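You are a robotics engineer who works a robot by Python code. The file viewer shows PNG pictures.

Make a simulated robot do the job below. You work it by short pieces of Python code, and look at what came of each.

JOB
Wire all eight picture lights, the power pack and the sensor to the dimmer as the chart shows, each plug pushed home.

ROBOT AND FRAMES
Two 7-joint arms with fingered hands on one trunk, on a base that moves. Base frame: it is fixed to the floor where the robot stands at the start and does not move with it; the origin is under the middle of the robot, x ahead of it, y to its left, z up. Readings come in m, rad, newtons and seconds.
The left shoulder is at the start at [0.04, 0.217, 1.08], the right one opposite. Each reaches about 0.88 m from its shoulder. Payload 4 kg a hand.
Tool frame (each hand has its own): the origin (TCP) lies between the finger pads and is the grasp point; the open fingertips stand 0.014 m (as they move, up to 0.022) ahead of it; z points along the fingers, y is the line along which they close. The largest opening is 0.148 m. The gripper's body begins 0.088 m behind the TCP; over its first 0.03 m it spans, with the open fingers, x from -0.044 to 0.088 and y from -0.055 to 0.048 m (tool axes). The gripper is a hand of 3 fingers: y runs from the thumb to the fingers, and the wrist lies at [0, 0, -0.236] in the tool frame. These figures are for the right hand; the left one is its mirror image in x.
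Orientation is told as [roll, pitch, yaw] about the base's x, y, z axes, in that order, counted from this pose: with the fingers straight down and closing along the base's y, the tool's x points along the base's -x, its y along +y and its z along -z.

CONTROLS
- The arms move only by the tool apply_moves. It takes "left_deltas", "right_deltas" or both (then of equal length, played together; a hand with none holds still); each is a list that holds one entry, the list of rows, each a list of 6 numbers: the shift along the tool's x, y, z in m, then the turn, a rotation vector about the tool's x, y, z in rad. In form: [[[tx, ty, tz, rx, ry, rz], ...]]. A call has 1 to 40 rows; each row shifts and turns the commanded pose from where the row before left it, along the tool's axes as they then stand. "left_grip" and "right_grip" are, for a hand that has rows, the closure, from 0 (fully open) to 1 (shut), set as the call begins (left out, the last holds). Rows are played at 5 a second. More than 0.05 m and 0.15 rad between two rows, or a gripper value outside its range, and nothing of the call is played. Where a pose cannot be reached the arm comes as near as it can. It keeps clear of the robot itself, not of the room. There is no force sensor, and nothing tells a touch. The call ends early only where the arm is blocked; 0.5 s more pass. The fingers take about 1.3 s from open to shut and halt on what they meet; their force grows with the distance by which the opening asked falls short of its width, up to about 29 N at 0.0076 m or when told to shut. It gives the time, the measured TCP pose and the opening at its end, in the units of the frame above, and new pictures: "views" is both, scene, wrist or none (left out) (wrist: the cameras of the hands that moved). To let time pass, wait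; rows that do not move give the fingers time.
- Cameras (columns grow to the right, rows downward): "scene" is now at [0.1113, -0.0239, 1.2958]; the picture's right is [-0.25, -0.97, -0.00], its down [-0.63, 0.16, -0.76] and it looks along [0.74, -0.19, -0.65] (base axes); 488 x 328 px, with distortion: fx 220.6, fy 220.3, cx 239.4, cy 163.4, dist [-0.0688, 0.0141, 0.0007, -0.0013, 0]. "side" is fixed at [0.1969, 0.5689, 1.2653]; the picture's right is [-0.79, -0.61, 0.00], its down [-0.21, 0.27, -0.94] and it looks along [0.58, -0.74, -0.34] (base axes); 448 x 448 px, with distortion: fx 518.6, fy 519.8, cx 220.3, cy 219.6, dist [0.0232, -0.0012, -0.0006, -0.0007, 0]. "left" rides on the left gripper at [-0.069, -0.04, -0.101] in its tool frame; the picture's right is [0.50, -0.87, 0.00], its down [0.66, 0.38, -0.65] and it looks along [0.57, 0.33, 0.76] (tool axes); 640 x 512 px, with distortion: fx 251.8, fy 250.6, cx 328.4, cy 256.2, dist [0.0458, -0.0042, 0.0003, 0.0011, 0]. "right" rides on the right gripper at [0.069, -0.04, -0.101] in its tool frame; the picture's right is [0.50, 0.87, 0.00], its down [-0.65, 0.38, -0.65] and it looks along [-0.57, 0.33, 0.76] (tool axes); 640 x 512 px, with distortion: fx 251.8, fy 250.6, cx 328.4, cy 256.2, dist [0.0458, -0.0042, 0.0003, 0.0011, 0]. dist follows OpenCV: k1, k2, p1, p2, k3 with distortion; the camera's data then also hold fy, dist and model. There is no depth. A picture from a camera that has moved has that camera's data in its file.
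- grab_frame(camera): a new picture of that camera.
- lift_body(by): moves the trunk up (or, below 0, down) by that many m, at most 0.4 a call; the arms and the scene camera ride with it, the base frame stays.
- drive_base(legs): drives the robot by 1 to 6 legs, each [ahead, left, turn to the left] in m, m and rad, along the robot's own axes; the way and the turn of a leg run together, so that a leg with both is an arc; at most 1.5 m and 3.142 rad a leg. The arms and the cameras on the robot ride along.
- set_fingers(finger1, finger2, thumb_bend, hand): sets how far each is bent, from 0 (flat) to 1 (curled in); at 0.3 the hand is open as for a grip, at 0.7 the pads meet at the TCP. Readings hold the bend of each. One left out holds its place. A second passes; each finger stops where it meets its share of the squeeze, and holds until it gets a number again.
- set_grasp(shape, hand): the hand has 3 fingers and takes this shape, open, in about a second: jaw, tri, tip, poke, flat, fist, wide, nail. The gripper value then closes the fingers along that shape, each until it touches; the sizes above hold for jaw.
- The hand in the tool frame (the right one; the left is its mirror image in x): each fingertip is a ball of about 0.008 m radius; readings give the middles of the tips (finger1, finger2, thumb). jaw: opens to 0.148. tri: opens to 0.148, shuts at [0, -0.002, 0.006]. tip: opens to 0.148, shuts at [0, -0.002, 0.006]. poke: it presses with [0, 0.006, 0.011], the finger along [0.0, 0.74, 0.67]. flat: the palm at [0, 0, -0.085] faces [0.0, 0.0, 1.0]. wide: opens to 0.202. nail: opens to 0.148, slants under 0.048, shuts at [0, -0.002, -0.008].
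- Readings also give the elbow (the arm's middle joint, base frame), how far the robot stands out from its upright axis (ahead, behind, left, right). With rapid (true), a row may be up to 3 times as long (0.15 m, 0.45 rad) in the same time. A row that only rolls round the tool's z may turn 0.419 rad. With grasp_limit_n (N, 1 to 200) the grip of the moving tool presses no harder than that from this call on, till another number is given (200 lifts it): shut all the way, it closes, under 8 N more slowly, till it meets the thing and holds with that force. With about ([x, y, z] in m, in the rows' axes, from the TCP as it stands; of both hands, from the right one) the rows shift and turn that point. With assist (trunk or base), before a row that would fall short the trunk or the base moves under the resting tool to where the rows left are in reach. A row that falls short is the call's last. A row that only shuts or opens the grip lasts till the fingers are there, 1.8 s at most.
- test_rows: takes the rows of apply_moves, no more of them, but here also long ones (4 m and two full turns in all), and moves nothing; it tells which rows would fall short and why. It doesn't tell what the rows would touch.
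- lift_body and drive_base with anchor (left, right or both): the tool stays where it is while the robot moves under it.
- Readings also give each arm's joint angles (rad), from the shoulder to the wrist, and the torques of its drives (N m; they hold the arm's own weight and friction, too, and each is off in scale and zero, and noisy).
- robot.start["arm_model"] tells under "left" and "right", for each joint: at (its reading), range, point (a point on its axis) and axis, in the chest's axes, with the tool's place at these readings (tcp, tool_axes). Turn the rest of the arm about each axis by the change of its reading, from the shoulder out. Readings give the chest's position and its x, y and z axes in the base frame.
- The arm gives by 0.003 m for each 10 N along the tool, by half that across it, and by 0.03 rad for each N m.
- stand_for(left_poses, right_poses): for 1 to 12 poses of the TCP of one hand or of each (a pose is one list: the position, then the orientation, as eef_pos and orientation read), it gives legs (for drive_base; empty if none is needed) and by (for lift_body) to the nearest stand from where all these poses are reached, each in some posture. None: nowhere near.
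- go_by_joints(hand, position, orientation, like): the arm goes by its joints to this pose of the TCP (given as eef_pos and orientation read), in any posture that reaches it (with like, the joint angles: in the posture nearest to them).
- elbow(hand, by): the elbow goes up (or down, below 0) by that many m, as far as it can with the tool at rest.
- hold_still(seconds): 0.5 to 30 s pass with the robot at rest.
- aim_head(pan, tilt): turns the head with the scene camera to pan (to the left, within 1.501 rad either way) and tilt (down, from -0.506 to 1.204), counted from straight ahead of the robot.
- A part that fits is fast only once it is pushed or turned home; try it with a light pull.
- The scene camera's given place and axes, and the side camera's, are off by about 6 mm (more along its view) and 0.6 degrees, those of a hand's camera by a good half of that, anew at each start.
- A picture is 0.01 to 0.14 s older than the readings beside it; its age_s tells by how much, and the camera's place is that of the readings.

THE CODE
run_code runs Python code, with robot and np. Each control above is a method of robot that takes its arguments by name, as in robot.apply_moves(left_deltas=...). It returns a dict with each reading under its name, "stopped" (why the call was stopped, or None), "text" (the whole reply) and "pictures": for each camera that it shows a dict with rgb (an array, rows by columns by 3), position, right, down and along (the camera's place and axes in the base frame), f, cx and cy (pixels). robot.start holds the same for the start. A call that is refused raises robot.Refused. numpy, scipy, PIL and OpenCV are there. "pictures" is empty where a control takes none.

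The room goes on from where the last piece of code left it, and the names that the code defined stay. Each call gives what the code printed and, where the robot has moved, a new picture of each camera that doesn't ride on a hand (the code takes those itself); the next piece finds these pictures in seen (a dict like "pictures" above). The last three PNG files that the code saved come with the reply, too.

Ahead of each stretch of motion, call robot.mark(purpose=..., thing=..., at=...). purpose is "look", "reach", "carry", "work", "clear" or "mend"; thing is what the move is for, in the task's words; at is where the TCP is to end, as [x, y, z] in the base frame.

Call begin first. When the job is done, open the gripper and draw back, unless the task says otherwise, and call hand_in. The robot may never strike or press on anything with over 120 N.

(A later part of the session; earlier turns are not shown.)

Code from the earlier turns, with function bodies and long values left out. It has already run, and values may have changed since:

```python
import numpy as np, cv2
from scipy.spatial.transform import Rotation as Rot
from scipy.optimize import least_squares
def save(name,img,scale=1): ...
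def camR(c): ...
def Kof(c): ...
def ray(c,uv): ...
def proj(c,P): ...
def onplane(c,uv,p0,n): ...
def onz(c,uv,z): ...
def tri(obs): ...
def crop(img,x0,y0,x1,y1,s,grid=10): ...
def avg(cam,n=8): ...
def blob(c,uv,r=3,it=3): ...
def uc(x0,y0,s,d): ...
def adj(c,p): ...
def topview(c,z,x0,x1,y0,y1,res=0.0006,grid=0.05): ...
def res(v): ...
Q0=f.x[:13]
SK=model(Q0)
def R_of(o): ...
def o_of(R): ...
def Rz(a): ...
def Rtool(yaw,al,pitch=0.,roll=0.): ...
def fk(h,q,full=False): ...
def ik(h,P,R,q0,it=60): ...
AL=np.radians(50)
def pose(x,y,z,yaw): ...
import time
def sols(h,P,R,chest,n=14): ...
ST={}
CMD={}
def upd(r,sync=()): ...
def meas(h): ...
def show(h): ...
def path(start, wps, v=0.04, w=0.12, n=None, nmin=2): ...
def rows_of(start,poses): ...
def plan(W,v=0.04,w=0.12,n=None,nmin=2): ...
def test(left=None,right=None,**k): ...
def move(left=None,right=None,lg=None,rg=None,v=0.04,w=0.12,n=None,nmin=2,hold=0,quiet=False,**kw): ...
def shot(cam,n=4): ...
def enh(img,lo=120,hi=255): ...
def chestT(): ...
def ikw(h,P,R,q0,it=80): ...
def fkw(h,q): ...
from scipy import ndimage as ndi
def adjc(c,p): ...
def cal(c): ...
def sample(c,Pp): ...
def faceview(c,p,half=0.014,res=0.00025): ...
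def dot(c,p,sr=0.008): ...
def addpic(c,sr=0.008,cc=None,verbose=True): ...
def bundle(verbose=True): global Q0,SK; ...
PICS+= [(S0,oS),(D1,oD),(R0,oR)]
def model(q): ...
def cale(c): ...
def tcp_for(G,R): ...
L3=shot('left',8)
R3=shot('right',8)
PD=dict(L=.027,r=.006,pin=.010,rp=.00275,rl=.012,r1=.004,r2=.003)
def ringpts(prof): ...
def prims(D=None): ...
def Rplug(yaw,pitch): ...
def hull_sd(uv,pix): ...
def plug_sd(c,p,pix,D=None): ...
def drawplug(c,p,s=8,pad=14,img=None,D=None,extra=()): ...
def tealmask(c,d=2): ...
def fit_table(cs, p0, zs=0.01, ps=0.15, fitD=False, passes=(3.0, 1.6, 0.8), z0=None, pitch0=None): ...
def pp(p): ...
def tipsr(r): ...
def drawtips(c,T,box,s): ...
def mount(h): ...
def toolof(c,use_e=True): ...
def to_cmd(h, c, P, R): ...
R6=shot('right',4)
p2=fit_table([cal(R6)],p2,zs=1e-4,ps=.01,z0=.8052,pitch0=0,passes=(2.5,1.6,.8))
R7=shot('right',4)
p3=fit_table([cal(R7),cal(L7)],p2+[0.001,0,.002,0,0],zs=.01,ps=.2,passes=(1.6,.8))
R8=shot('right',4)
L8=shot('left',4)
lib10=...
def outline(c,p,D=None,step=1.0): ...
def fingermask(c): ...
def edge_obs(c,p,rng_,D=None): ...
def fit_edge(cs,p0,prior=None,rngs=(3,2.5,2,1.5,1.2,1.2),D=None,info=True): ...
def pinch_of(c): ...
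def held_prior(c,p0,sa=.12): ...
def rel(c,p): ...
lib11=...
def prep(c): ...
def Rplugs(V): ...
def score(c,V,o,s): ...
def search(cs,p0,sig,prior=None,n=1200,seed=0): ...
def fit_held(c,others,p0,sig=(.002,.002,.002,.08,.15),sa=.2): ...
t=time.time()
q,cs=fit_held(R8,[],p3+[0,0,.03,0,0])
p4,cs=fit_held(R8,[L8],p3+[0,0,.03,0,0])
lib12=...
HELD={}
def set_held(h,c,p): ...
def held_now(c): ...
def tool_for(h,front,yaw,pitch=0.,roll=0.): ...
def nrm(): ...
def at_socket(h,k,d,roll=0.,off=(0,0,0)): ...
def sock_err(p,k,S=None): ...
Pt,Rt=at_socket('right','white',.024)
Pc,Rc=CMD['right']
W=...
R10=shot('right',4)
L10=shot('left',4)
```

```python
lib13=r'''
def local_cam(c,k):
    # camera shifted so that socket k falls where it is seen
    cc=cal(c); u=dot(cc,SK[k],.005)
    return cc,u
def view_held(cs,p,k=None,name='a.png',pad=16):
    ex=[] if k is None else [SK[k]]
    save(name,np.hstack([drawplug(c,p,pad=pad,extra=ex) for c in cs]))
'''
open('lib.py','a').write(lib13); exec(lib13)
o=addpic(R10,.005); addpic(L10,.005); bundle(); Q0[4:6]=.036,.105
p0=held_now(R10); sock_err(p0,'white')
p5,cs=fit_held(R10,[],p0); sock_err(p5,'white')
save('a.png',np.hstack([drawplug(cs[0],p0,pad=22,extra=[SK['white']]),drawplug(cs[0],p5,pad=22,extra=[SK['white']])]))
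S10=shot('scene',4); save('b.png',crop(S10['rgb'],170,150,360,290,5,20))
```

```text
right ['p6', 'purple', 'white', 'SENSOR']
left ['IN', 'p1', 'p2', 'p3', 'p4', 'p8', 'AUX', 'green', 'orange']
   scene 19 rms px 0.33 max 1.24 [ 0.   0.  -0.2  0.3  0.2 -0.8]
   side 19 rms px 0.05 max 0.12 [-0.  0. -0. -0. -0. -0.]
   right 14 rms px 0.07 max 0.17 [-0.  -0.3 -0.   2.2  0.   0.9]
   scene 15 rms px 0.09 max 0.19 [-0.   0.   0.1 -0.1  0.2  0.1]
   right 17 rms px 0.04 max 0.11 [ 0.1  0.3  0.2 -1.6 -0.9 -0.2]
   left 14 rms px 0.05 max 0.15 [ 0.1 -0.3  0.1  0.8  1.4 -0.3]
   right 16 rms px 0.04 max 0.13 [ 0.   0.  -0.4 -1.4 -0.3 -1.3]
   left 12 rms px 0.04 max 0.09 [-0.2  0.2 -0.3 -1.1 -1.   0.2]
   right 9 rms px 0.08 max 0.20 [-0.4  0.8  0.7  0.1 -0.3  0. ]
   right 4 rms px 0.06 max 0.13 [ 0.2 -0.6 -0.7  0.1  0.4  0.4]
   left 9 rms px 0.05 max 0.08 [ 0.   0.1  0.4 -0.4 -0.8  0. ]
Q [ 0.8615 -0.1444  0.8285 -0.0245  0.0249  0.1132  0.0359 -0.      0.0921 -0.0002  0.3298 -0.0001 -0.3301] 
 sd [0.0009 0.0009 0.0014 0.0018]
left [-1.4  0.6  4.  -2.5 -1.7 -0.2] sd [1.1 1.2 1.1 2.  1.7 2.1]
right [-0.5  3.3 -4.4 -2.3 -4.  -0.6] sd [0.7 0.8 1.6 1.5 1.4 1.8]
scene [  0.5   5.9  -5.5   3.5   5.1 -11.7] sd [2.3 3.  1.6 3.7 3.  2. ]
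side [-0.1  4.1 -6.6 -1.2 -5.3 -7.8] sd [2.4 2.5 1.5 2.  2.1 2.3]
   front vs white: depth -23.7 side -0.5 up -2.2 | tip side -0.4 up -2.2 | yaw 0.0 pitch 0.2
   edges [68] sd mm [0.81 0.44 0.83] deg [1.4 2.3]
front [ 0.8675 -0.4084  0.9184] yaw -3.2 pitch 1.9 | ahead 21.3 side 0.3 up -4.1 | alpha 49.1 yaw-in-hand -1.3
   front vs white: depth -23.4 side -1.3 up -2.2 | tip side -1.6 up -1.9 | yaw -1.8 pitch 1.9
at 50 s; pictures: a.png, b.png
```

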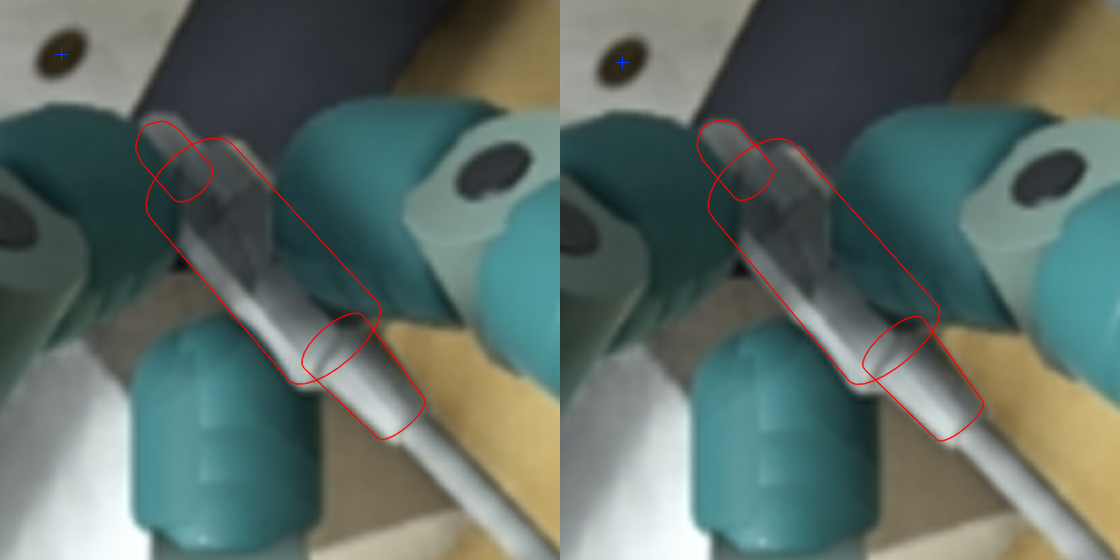

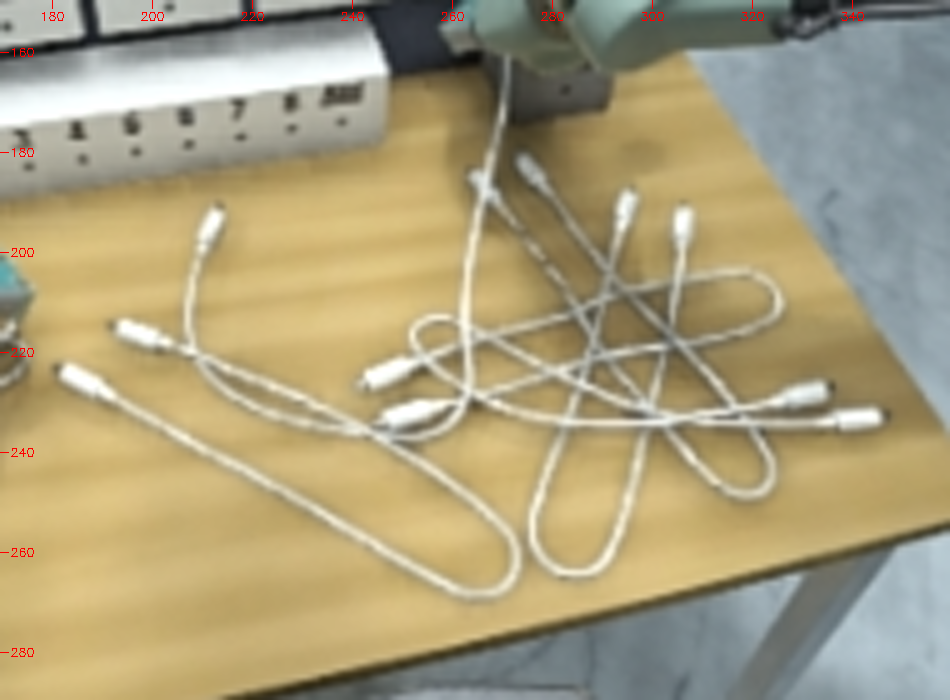

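```python
pm=(p0+p5)/2; set_held('right',R10,pm)
robot.mark(purpose='work',thing='plug into the white car light',at=list(map(float,at_socket('right','white',0)[0])))
r=upd(robot.set_fingers(thumb_bend=.70,hand='right')); show('right')
A=to_cmd('right',R10,*at_socket('right','white',.014)); B=to_cmd('right',R10,*at_socket('right','white',.006))
r=move(right=[A,B],n=5)
R11=shot('right',4); o=addpic(R11,.004)
p0=held_now(R11); sock_err(p0,'white')
save('a.png',np.hstack([drawplug(cal(R11),p0,pad=22,extra=[SK['white']]),crop(R11['rgb'],270,165,350,245,7,0)]))
```

```text
right t=50.6 pos [ 0.8436 -0.4073  0.9327] m-c mm [-1.  -0.4  0.2] rot [ 0.002 -0.003  0.002] gap 0.0027 q [ 1.66  0.84 -1.9   1.93  0.94 -1.27 -1.25] elb [ 0.51 -0.62  1.16]
   tips [[11.8, 6.6, 7.1], [-12.2, 4.8, 6.6], [0.3, -7.8, 6.4]] bend [0.67, 0.67, 0.7]
right t=52.1 pos [ 0.8624 -0.4073  0.9346] m-c mm [ 0.1 -0.5 -0.5] rot [-0.003 -0.     0.001] gap 0.0028 q [ 1.67  0.82 -1.9   1.85  0.98 -1.21 -1.34] elb [ 0.51 -0.61  1.16]
   tips [[11.4, 6.2, 6.5], [-12.2, 4.8, 6.6], [0.3, -7.8, 6.4]] bend [0.67, 0.67, 0.7]
right ['purple', 'SENSOR']
   front vs white: depth -6.1 side -0.1 up 0.7 | tip side -0.1 up 0.7 | yaw 0.1 pitch -0.0
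at 52 s; pictures: scene, side, a.png
```

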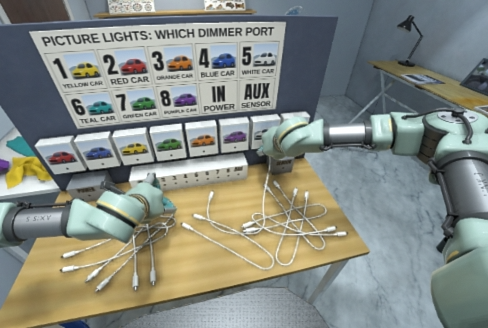

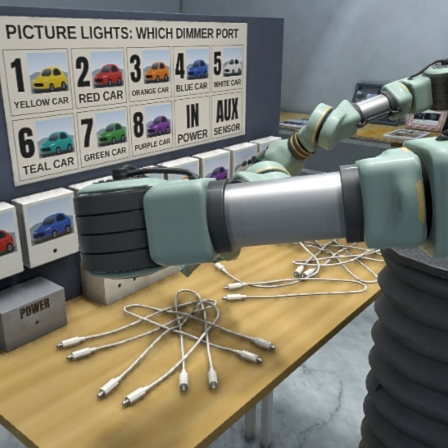

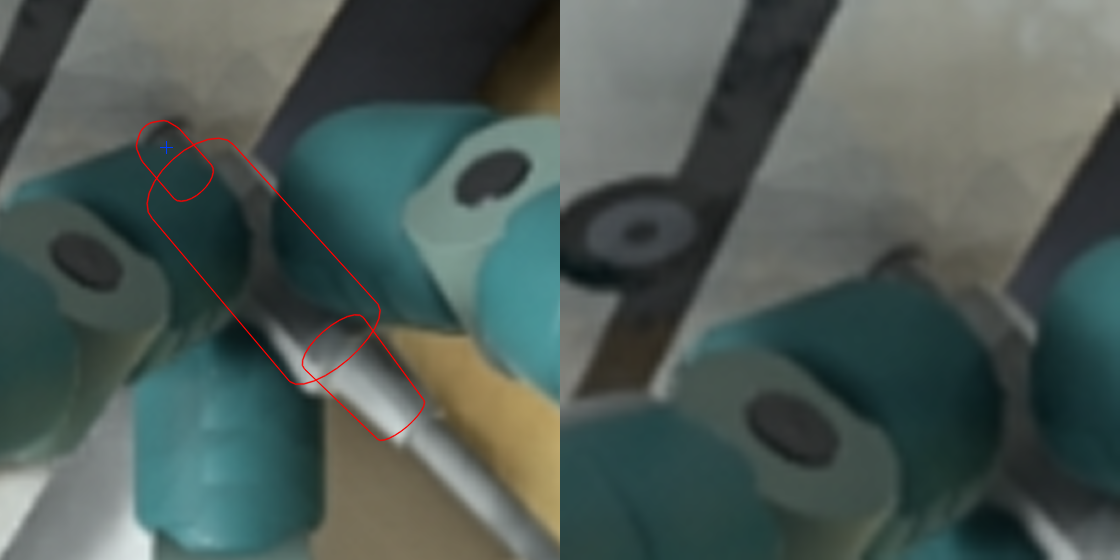

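```python
Pc,Rc=CMD['right']; tq0=np.array(ST['right_joint torques'])
r=move(right=[(Pc+.0095*nrm(),Rc)],n=5); print(np.array(ST['right_joint torques'])-tq0)
R12=shot('right',4)
p0=held_now(R12); sock_err(p0,'white')
p6,cs=fit_held(R12,[],p0,sig=(.002,.001,.001,.04,.06),sa=.1); sock_err(p6,'white')
save('a.png',np.hstack([drawplug(cal(R12),p6,pad=22,extra=[SK['white']]),crop(R12['rgb'],285,180,365,260,7,0)]))
```

```text
right t=53.7 pos [ 0.8703 -0.4072  0.9357] m-c mm [-1.5 -0.2  0.6] rot [-0.002 -0.002  0.004] gap 0.0 q [ 1.67  0.8  -1.9   1.81  0.99 -1.19 -1.36] elb [ 0.52 -0.6   1.16]
   tips [[7.2, 5.6, 6.0], [-7.1, 4.9, 6.6], [0.3, -7.8, 6.4]] bend [0.69, 0.7, 0.7]
[ 0.16 -0.13 -0.06  0.13  0.    0.13  0.03]
   front vs white: depth 2.4 side 0.9 up 1.9 | tip side 0.9 up 1.9 | yaw -0.0 pitch -0.1
   edges [14] sd mm [1.77 1.03 1.69] deg [2.6 4. ]
front [ 0.8943 -0.4066  0.9265] yaw -0.7 pitch 3.6 | ahead 22.3 side -0.0 up -1.9 | alpha 46.3 yaw-in-hand -3.0
   front vs white: depth 3.3 side 1.2 up 5.9 | tip side 1.3 up 6.4 | yaw 0.7 pitch 3.6
at 54 s; pictures: scene, side, a.png
```

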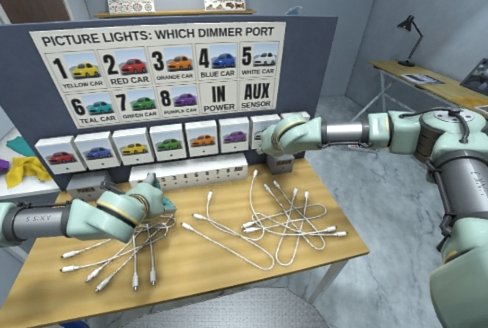

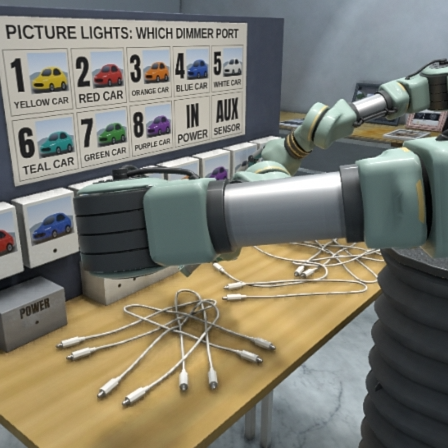

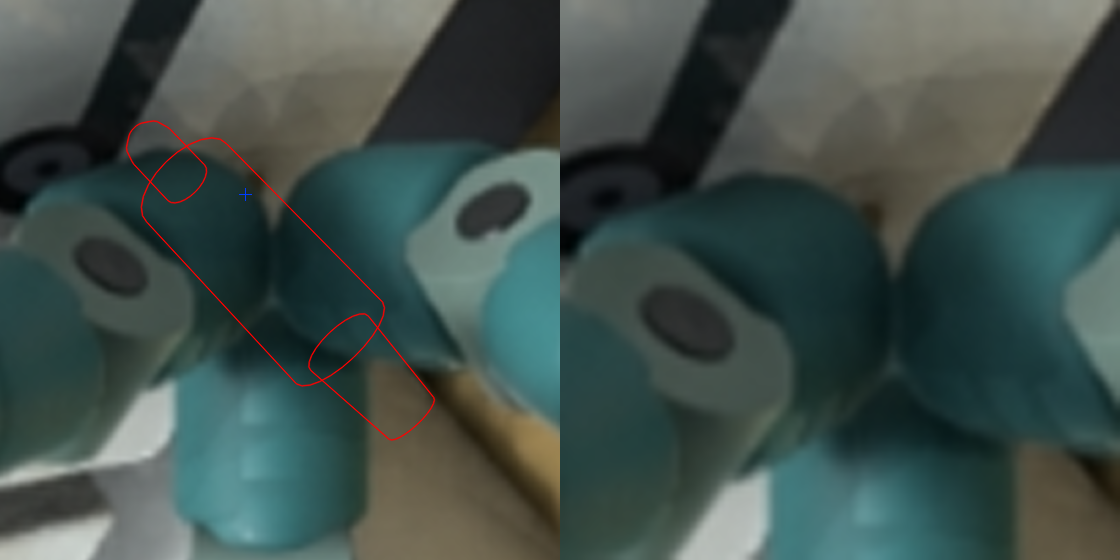

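```python
S12=shot('scene',4); L12=shot('left',4)
save('a.png',crop(S12['rgb'],170,130,360,290,5,20))
save('b.png',np.hstack([L12['rgb'],R12['rgb']]),1.3)
save('c.png',np.hstack([crop(R10['rgb'],285,175,365,255,7,0),crop(R11['rgb'],285,175,365,255,7,0)]))
```

```text
at 54 s; pictures: a.png, b.png, c.png
```

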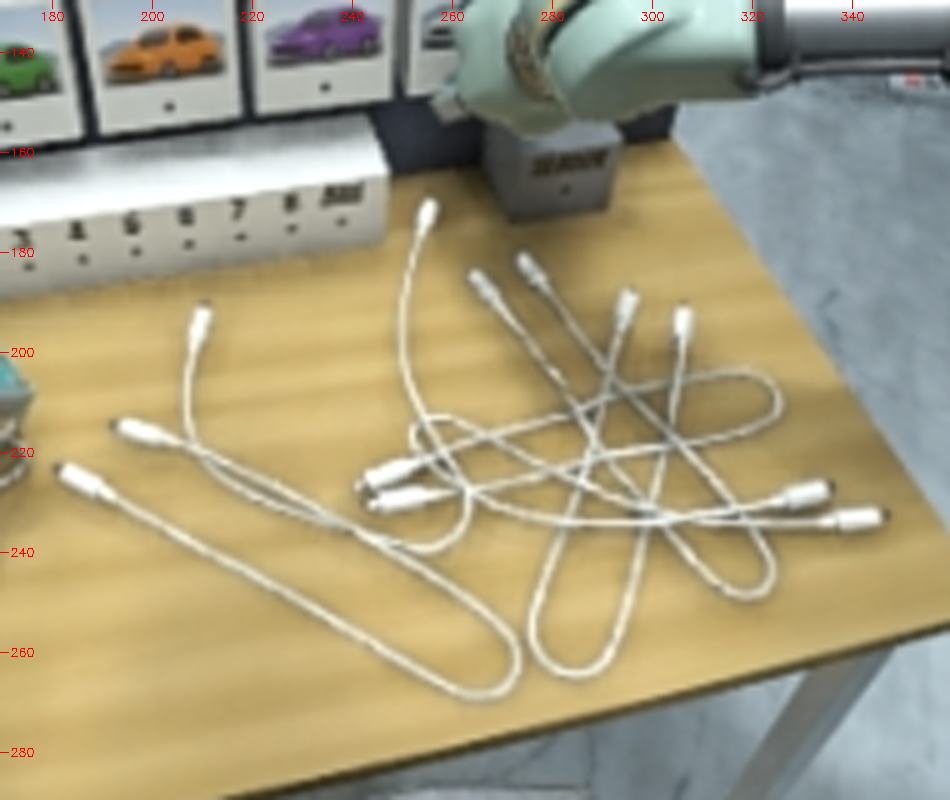

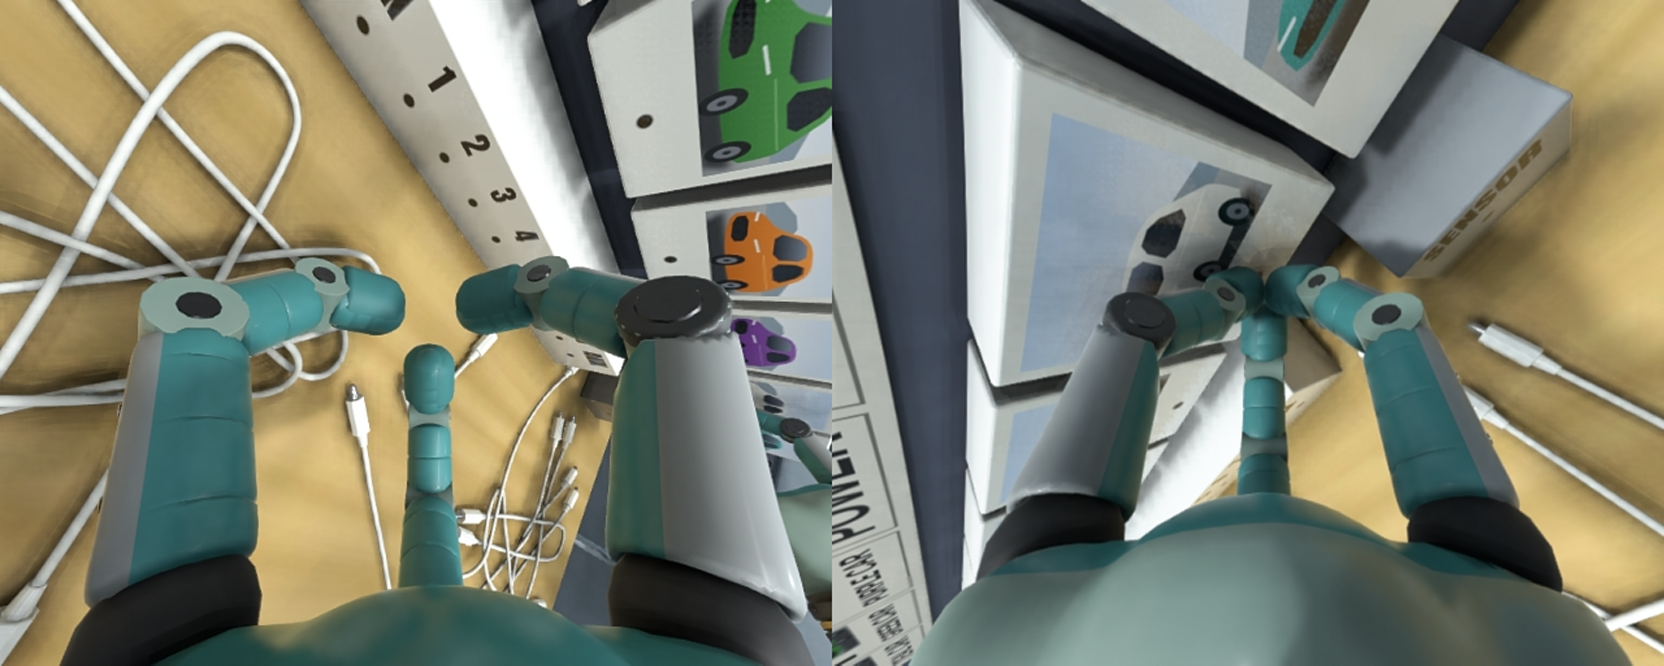

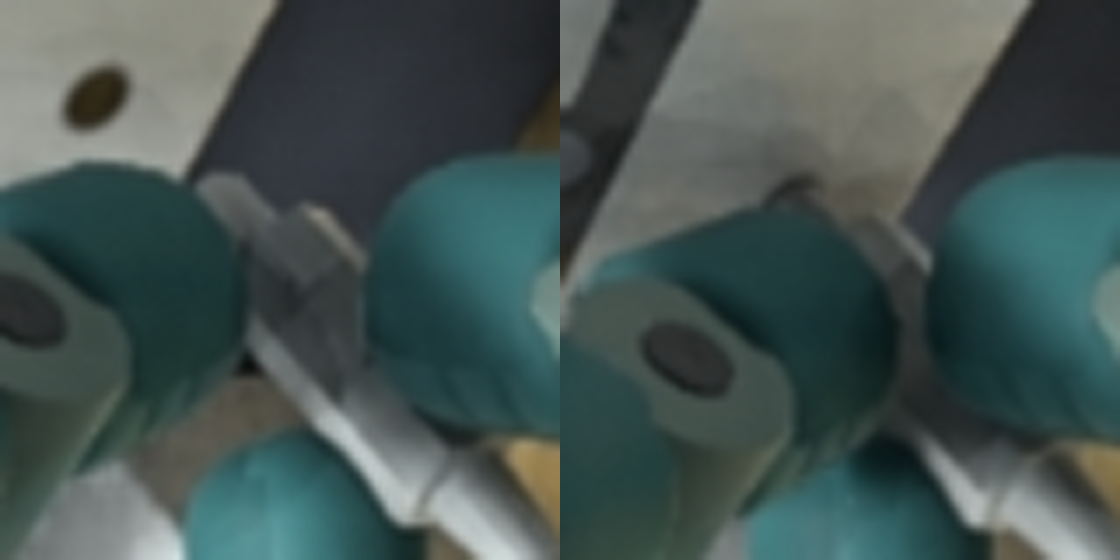

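```python
PICS.pop()  # two-dot picture adds nothing
D12=shot('side',4)
addpic(L12,.004); addpic(S12,.004); bundle(False); Q0[4:6]=.036,.105
save('a.png',np.hstack([topview(cale(c),.8052,.70,.90,-.47,-.15,.0004,.02) for c in (L12,S12)]))
```

```text
left ['IN', 'p1', 'p2', 'p3', 'p4', 'p8', 'AUX', 'green', 'orange']
scene ['p2', 'p3', 'p4', 'p5', 'p6', 'p7', 'p8', 'AUX', 'red', 'blue', 'yellow', 'green', 'orange', 'purple', 'POWER', 'SENSOR']
Q [ 0.8615 -0.1444  0.8286 -0.0244  0.0345  0.1044  0.0359 -0.      0.0921 -0.0001  0.3299 -0.0001 -0.3301] 
 sd [0.0009 0.0009 0.0014 0.0018]
left [-1.4  0.7  4.1 -2.5 -1.9 -0.1] sd [1.1 1.2 1.1 1.9 1.6 2. ]
right [-0.5  3.3 -4.4 -2.3 -4.  -0.6] sd [0.7 0.8 1.6 1.5 1.4 1.8]
scene [  0.2   6.2  -5.4   4.    5.5 -12. ] sd [1.8 2.7 1.5 3.4 2.4 1.8]
side [ 0.1  4.1 -6.7 -1.1 -5.4 -7.6] sd [2.4 2.5 1.5 2.  2.1 2.3]
at 54 s; pictures: a.png
```

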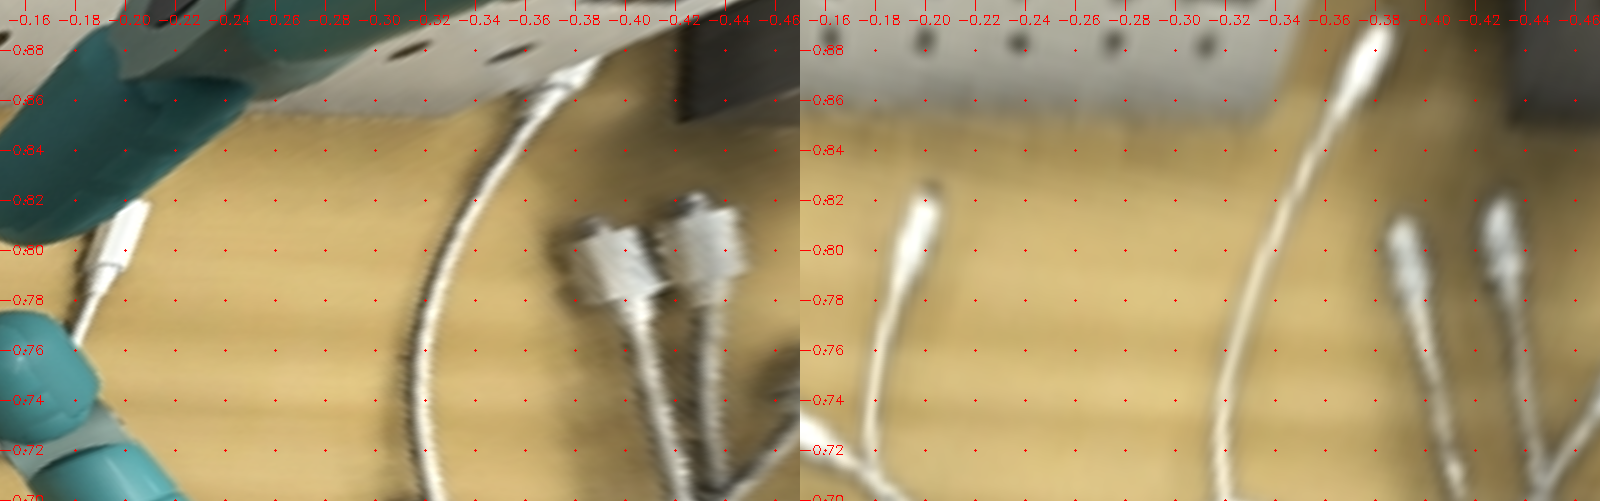

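```python
lib14=r'''
def vcam(h,P,R,base):
    t,Rm=mount(h); c={k:base[k] for k in('f','fy','cx','cy','dist','cam')}; M=R@Rm
    c['position']=np.array(P)+R@t; c['right'],c['down'],c['along']=M[:,0],M[:,1],M[:,2]; return cal(c)
'''
open('lib.py','a').write(lib14); exec(lib14)
for P,yw in(([.80,-.19,.90],-15),([.80,-.19,.93],-15),([.80,-.2,.92],-25),([.80,-.2,.92],-5)):
    c=vcam('left',P,Rtool(np.radians(yw),AL),L3)
    print(P,yw,c['position'],{k:np.round(proj(c,SK[k])).tolist() for k in('white','purple','orange','AUX','p8','p6')},np.round(proj(c,[.81,-.197,.805])))
```

```text
[0.8, -0.19, 0.9] -15 [ 0.7677 -0.1118  0.9917] {'white': [511.0, 267.0], 'purple': [487.0, 209.0], 'orange': [443.0, 92.0], 'AUX': [377.0, 241.0], 'p8': [358.0, 222.0], 'p6': [308.0, 172.0]} [262. 225.]
[0.8, -0.19, 0.93] -15 [ 0.7677 -0.1118  1.0217] {'white': [478.0, 263.0], 'purple': [448.0, 209.0], 'orange': [393.0, 110.0], 'AUX': [356.0, 239.0], 'p8': [337.0, 222.0], 'p6': [287.0, 176.0]} [246. 224.]
[0.8, -0.2, 0.92] -25 [ 0.7818 -0.1174  1.0117] {'white': [491.0, 223.0], 'purple': [456.0, 172.0], 'orange': [385.0, 64.0], 'AUX': [358.0, 215.0], 'p8': [335.0, 200.0], 'p6': [274.0, 158.0]} [239. 218.]
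[0.8, -0.2, 0.92] -5 [ 0.7546 -0.1286  1.0117] {'white': [479.0, 296.0], 'purple': [454.0, 232.0], 'orange': [412.0, 116.0], 'AUX': [355.0, 254.0], 'p8': [338.0, 233.0], 'p6': [294.0, 175.0]} [243. 219.]
at 54 s; pictures: none, as the robot has not moved
```

```python
Pc,Rc=CMD['right']
yaw=np.radians(-15); Rg=Rtool(yaw,AL); X=Rz(yaw)[:,0]
G=np.array([.866,-.372,.807]); Ph=tcp_for(G,Rg)+[0,0,.022]-.03*X
robot.mark(purpose='mend',thing='fallen plug for the white car light',at=list(map(float,Ph)))
upd(robot.set_grasp(shape='jaw',hand='left'))
r=move(right=[(Pc-.035*nrm(),Rc),(Ph+[-.01,0,.03],Rg),(Ph,Rg)],left=[([.785,-.17,.95],Rtool(np.radians(-15),AL))],rg=.80,v=.025)
R13=shot('right',4); L13=shot('left',4)
addpic(R13,.004); addpic(L13,.004); bundle(False); Q0[4:6]=.036,.105
save('a.png',np.hstack([L13['rgb'],R13['rgb']]),1.3)
```

```text
left t=56.9 pos [ 0.7842 -0.1698  0.95  ] m-c mm [-0.8  0.2  0. ] rot [0.005 0.002 0.005] gap 0.1478 q [ 1.52  0.31 -1.64  1.96  1.12 -1.68 -1.13] elb [0.6  0.15 1.12]
   tips [[-71.2, 41.0, 5.9], [72.3, 40.7, 5.6], [0.0, -81.6, 6.2]] bend [0.3, 0.29, 0.3]
right t=56.9 pos [ 0.8378 -0.364   0.838 ] m-c mm [ 0.3  0.4 -1. ] rot [-0.001 -0.     0.001] gap 0.0293 q [ 1.45  0.62 -1.92  1.83  0.89 -1.54 -0.85] elb [ 0.55 -0.55  1.1 ]
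   tips [[20.2, 10.7, 6.3], [-20.5, 11.6, 6.3], [0.7, -23.4, 5.8]] bend [0.62, 0.62, 0.63]
right ['p6', 'p7', 'p8', 'AUX', 'orange', 'purple', 'white']
left ['p3', 'p4', 'p5', 'p6', 'p7', 'p8', 'AUX', 'orange', 'purple', 'white', 'teal', 'SENSOR']
Q [ 0.8613 -0.1447  0.829  -0.0256  0.0304  0.1091  0.0359 -0.0001  0.0921 -0.0001  0.3299 -0.0001 -0.3301] 
 sd [0.0009 0.0008 0.0014 0.0016]
left [-1.2  0.7  4.  -2.9 -2.   1.1] sd [1.1 1.2 1.  1.8 1.4 1.8]
right [-0.4  3.4 -4.7 -2.2 -4.5  0.3] sd [0.7 0.8 1.6 1.3 1.3 1.6]
scene [  0.1   6.1  -5.7   4.    6.1 -11.3] sd [1.8 2.7 1.5 3.4 2.3 1.7]
side [-0.4  4.  -6.8 -0.9 -4.6 -6.9] sd [2.3 2.5 1.5 2.  2.1 2.2]
at 57 s; pictures: scene, side, a.png
```

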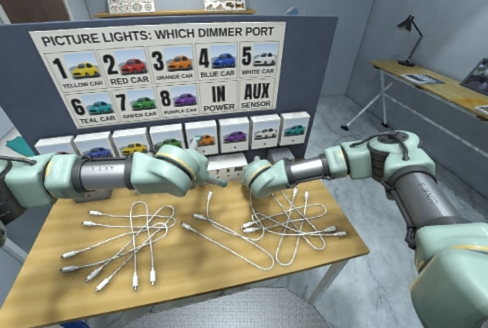

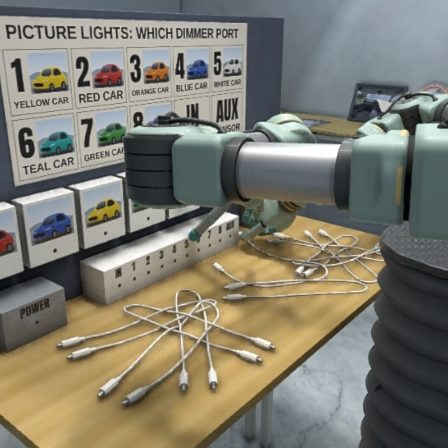

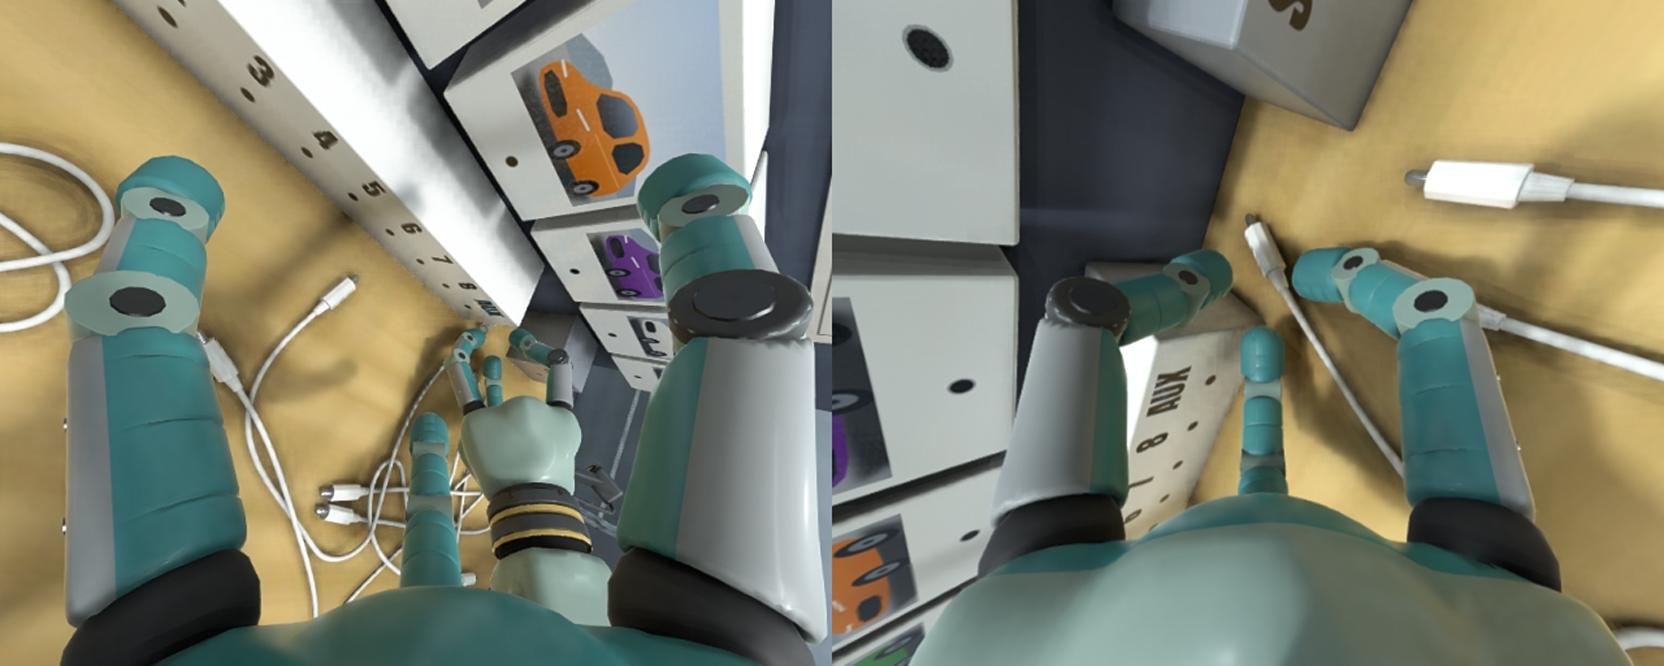

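```python
lib15=r'''
ZP=0.8055
def fit_lying(cs,p0,sig=(.004,.004,.0003,.15,.01),zs=.0003,ps=.015,z0=None):
    cs=[cale(c) for c in cs]; p0=np.array(p0,float); z0=ZP if z0 is None else z0
    pr=lambda v:np.array([(v[2]-.013*np.sin(v[4])-z0)/zs,v[4]/ps])
    q=search(cs,p0,sig,pr,n=800); q=fit_edge(cs,q,pr,rngs=(1.5,1.2,1.2)); print(pp(q)); return q,cs
'''
open('lib.py','a').write(lib15); exec(lib15)
p2,cs=fit_lying([R13],[.883,-.381,ZP,np.radians(-28),0])
pR2a,cs2=fit_lying([R13,R10,R12],[.805,-.39,ZP,np.radians(10),0],zs=.003,ps=.1)
im,_,_=faceview(cale(R13),SK['white'],.007,.000025)
save('a.png',np.hstack([drawplug(cs[0],p2,pad=12),drawplug(cs2[0],pR2a,pad=8),im[:560,:560]]))
```

```text
edges [142] sd mm [0.29 0.12 0.3 ] deg [0.5 0.7]
front [ 0.8834 -0.3823  0.8058] yaw -30.7 pitch 0.4
   edges [33, 8, 77] sd mm [0.44 0.68 2.17] deg [1.3 3.8]
front [ 0.8048 -0.3903  0.8097] yaw 10.2 pitch -0.9
at 57 s; pictures: a.png
```

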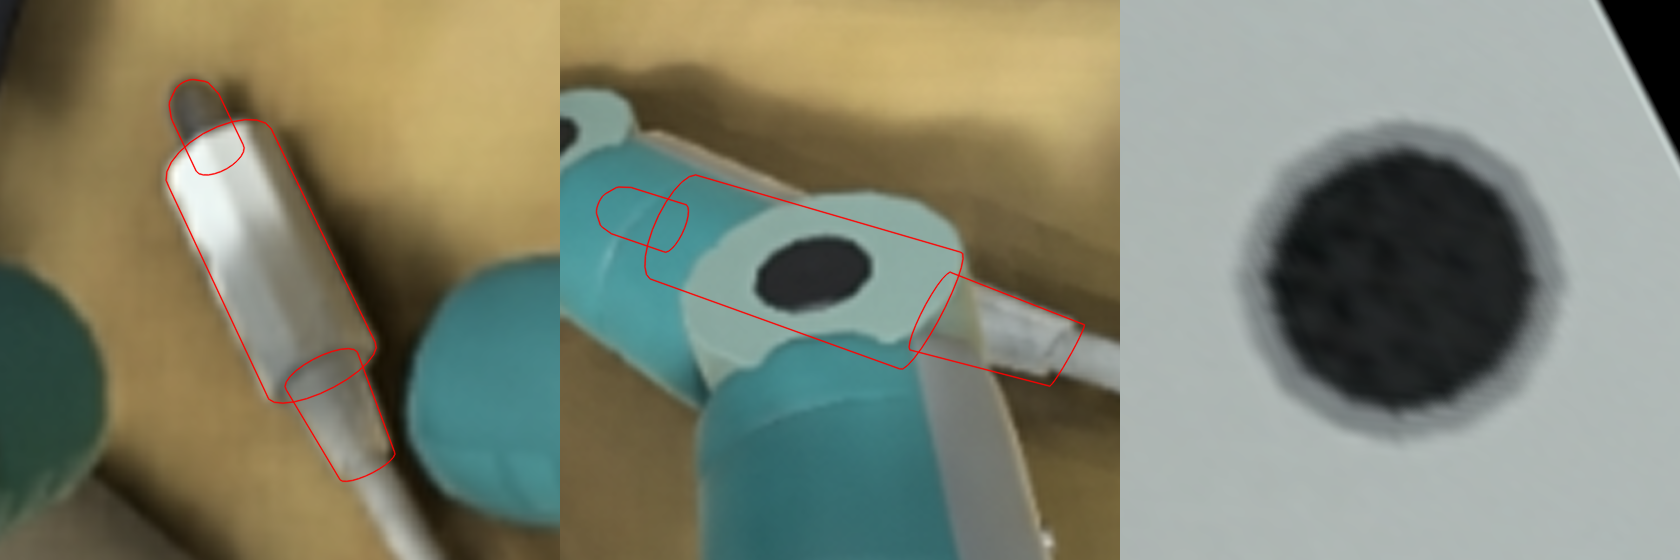

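```python
pR2b,cs2=fit_lying([R13],[.812,-.428,ZP,np.radians(10),0])
def fitdims(cs,p,keys=('L','r','pin','rp','rl','r1','r2')):
    D=dict(PD); p=p.copy()
    for rg in(2,1.5,1.2):
        obs=[(c,)+edge_obs(c,p,rg,D) for c in cs]
        def res(v):
            DD=dict(D); DD.update(zip(keys,v[3:])); q=p.copy(); q[[0,1,3]]=v[:3]
            return np.concatenate([np.min(plug_sd(c,q,u,DD),0)*w for c,o,u,w in obs]+[(v[3:]-[PD[k] for k in keys])/.002])
        v0=np.r_[p[[0,1,3]],[D[k] for k in keys]]
        def jac(v):
            r0=res(v); return np.array([(res(v+np.eye(len(v))[i]*h)-r0)/h for i,h in enumerate([3e-5,3e-5,1e-3]+[3e-5]*len(keys))]).T
        f=least_squares(res,v0,jac=jac,loss='soft_l1',f_scale=.3,x_scale=1e-3); p[[0,1,3]]=f.x[:3]; D.update(zip(keys,f.x[3:]))
    print({k:round(float(v)*1e3,2) for k,v in D.items()}); return p,D
q,D=fitdims(cs2,pR2b); q2,D2=fitdims(cs,p2)
save('a.png',np.hstack([drawplug(cs2[0],q,pad=4,D=D),crop(R13['rgb'],432,115,482,165,11,0)[:550].repeat(1,0)[np.r_[0:550,[549]*10]]]))
```

```text
edges [278] sd mm [0.12 0.04 0.26] deg [0.1 0.7]
front [ 0.8137 -0.4277  0.8053] yaw 11.4 pitch 0.7
{'L': 25.21, 'r': 5.96, 'pin': 9.51, 'rp': 2.7, 'rl': 11.07, 'r1': 4.05, 'r2': 2.75}
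{'L': 25.08, 'r': 6.18, 'pin': 9.56, 'rp': 2.66, 'rl': 10.98, 'r1': 4.27, 'r2': 2.86}
at 57 s; pictures: a.png
```

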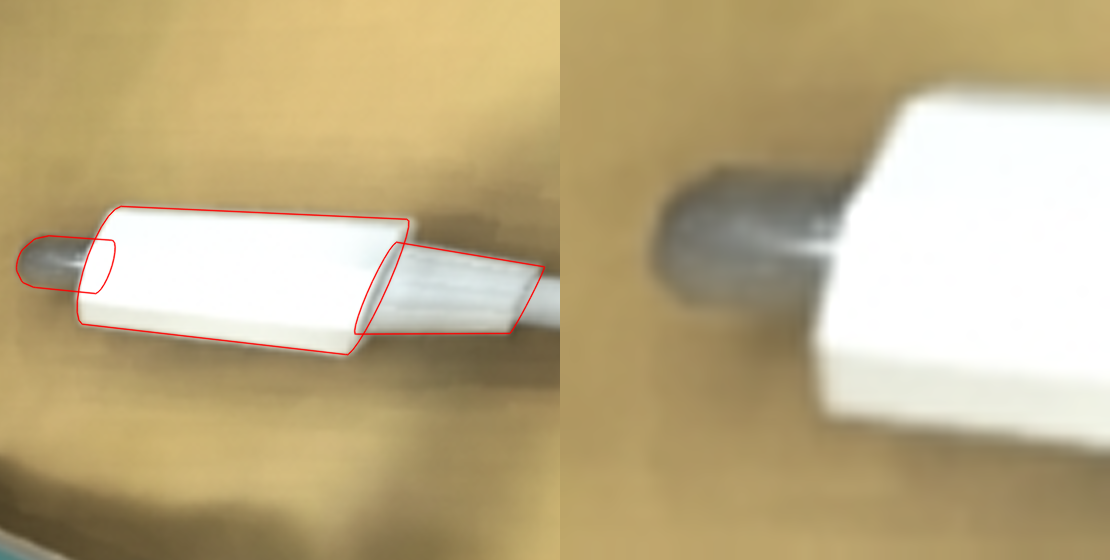

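```python
PD.update(L=.0251,pin=.0095,r=.00605,rl=.011,r1=.0041,r2=.0028,rp=.0027)
c=cal(R3); P,R=toolof(R3,False)
for nm,uv,rad,hw in(('f1 DIP',(393.2,204.3),np.array([.866,.5,0]),.0085),('f1 PIP',(451.8,233),np.array([.866,.5,0]),.0105),('th DIP',(278,215),np.array([0,-1.,0]),.0085),('th PIP',(202,231),np.array([0,-1.,0]),.0115)):
    n=np.cross([0,0,1.],rad); n*=np.sign(n@mount('right')[0]); w=onplane(c,uv,P+R@(n*hw),R@n); t=R.T@(w-P); print(nm,'r %.1f z %.1f'%(t@rad*1e3,t[2]*1e3))
print('dimmer right foot corner',onz(cale(R13),(1259/1.3-640,322/1.3),.7995),'sensor left foot',onz(cale(R13),(1352/1.3-640,130/1.3),.7995))
```

```text
f1 DIP r 36.3 z -8.8
f1 PIP r 49.5 z -41.9
th DIP r 31.0 z -13.1
th PIP r 51.8 z -43.6
dimmer right foot corner [ 0.8626 -0.3366  0.7995] sensor left foot [ 0.8556 -0.4358  0.7995]
at 57 s; pictures: none, as the robot has not moved
```

```python
p2,cs=fit_lying([R13],p2)
X=Rz(p2[3])[:,0]; G=p2[:3]-.030*X; G[2]=.8069-.0012
Rg=Rtool(np.radians(-10),AL); Pt=G-Rg@[0,.0077,.006]
Pc,Rc=to_cmd('right',R13,Pt,Rg); print(Pc,CMD['right'][0])
robot.mark(purpose='mend',thing='fallen plug: draw it out of the gap',at=list(map(float,Pc)))
r=move(right=[(Pc+[-.004,0,.013],Rc),(Pc,Rc)],v=.01,rg=.90,grasp_limit_n=20)
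R6=shot('right',4)
r=upd(robot.set_fingers(finger1=.72,finger2=.72,hand='right')); show('right')
R7=shot('right',4); L7=shot('left',4)
tips=lambda c:toolof(c)[0]+c['tips']@toolof(c)[1].T
print(tips(R6),tips(R7))
save('a.png',np.hstack([drawplug(cal(R6),p2,pad=25,extra=tips(R6)),drawplug(cal(R7),p2,pad=25,extra=tips(R7))]))
```

```text
edges [141] sd mm [0.29 0.11 0.3 ] deg [0.5 0.7]
front [ 0.8831 -0.3821  0.8058] yaw -30.7 pitch 0.4
[ 0.8585 -0.368   0.8171] [ 0.8375 -0.3644  0.839 ]
right t=58.6 pos [ 0.8581 -0.3682  0.8175] m-c mm [-0.4 -0.2  0.4] rot [-0.001 -0.003  0.005] gap 0.0148 q [ 1.43  0.63 -1.95  1.72  0.76 -1.32 -0.99] elb [ 0.55 -0.55  1.09]
   tips [[12.5, 7.8, 5.9], [-12.5, 7.1, 5.9], [-0.2, -14.4, 5.9]] bend [0.67, 0.67, 0.66]
right t=59.5 pos [ 0.8588 -0.3683  0.8164] m-c mm [ 0.3 -0.3 -0.7] rot [-0.003 -0.002  0.003] gap 0.0071 q [ 1.43  0.63 -1.95  1.72  0.76 -1.32 -0.99] elb [ 0.55 -0.55  1.1 ]
   tips [[9.9, 3.7, 8.0], [-8.9, 3.4, 7.6], [-0.2, -14.4, 5.9]] bend [0.68, 0.69, 0.66]
[[ 0.8547 -0.3789  0.8053]
 [ 0.8593 -0.3544  0.8059]
 [ 0.8709 -0.3689  0.8223]] [[ 0.8598 -0.3776  0.8066]
 [ 0.8629 -0.3591  0.807 ]
 [ 0.8714 -0.3693  0.8218]]
at 60 s; pictures: scene, side, a.png
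```

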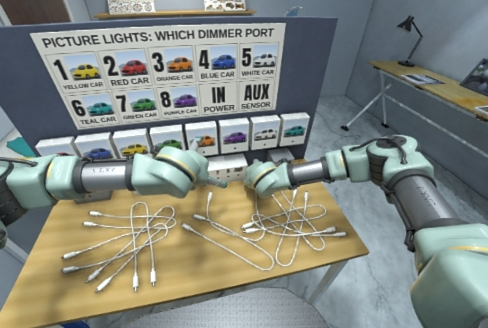

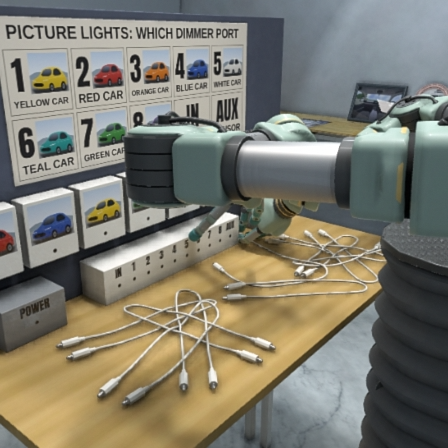

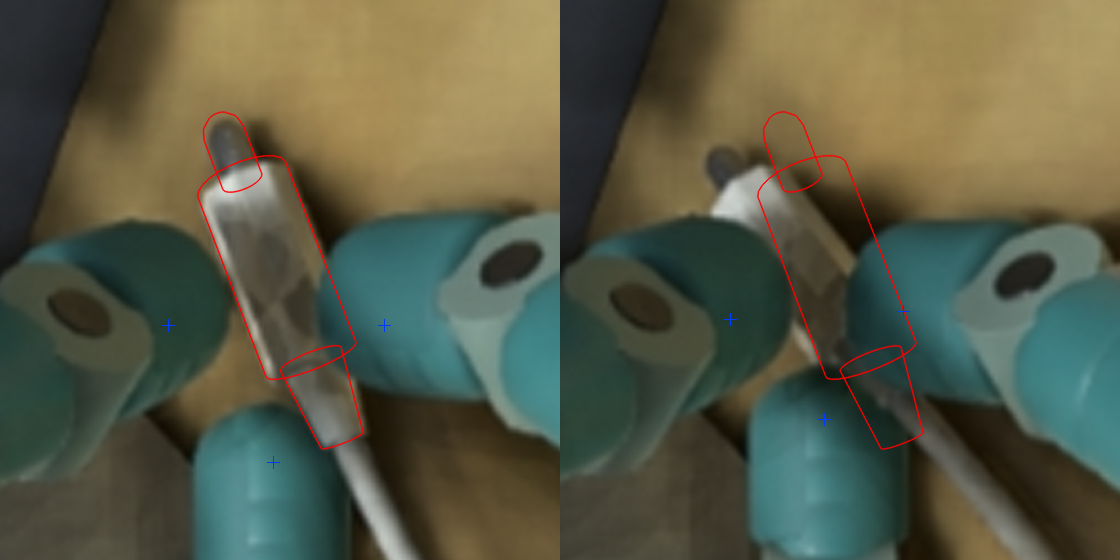

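```python
Pc,Rc=CMD['right']
robot.mark(purpose='carry',thing='plug to the white car light',at=list(map(float,Pc+[-.05,-.01,.06])))
r=move(right=[(Pc+[-.03,0,.015],Rc),(Pc+[-.05,-.01,.06],Rc)],v=.02)
R8=shot('right',4); L8=shot('left',4); addpic(R8,.004); addpic(L8,.004); bundle(False); Q0[4:6]=.036,.105
def held_prior(c,p0,sa=.12):
    G,R=pinch_of(c)
    def pr(v):
        X=Rplug(v[3],v[4])[:,0]; d=v[:3]-G; a=d@X; e=d-a*X; up=np.cross(R[:,0],X)
        return np.array([e@R[:,0]/.0007,(e@up+.002)/.002,(a-.025)/.006,(v[3]-p0[3])/sa,(v[4]-p0[4])/sa])
    return pr
def guess_held(c,ahead=.026,up=-.002):
    G,R=pinch_of(c); X=R@np.array([0,-np.cos(AL),np.sin(AL)]); U=np.cross(R[:,0],X)
    return np.r_[G+ahead*X+up*U,np.arctan2(X[1],X[0]),np.arcsin(X[2])]
p4,cs=fit_held(R8,[L8],guess_held(R8),sig=(.003,.002,.002,.12,.2),sa=.3)
save('a.png',np.hstack([drawplug(c,p4,pad=14) for c in cs]))
```

```text
right t=61.2 pos [ 0.8076 -0.3782  0.8756] m-c mm [-0.9 -0.2 -1.5] rot [-0.002 -0.     0.005] gap 0.0071 q [ 1.52  0.75 -1.92  2.01  0.9  -1.53 -0.92] elb [ 0.53 -0.59  1.13]
   tips [[9.9, 4.5, 7.0], [-7.6, 5.3, 6.0], [-0.2, -14.4, 5.9]] bend [0.68, 0.69, 0.66]
right ['p2', 'p3', 'p4', 'p5', 'p6', 'p7', 'p8', 'AUX', 'purple', 'white', 'SENSOR']
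left ['p3', 'p4', 'p5', 'p6', 'p7', 'p8', 'AUX', 'orange', 'purple', 'white', 'teal']
Q [ 0.8613 -0.1445  0.8292 -0.0254  0.0384  0.1164  0.0359 -0.0001  0.0921 -0.0001  0.3298 -0.     -0.3302] 
 sd [0.0009 0.0008 0.0013 0.0015]
left [-1.3  0.7  3.7 -2.6 -2.   1.2] sd [1.1 1.1 1.  1.7 1.3 1.7]
right [-0.4  3.5 -4.7 -2.2 -4.2 -0.1] sd [0.7 0.8 1.6 1.3 1.2 1.5]
scene [ -0.1   6.   -5.9   4.    6.  -11.4] sd [1.8 2.7 1.5 3.4 2.3 1.7]
side [-0.4  3.9 -7.  -0.9 -4.7 -7.1] sd [2.3 2.4 1.5 1.9 2.  2.2]
   edges [68, 45] sd mm [0.18 0.09 0.16] deg [0.6 0.8]
front [ 0.8403 -0.3858  0.8628] yaw -13.0 pitch -1.4 | ahead 32.4 side -0.4 up -3.4 | alpha 51.2 yaw-in-hand 3.1
at 61 s; pictures: scene, side, a.png
```

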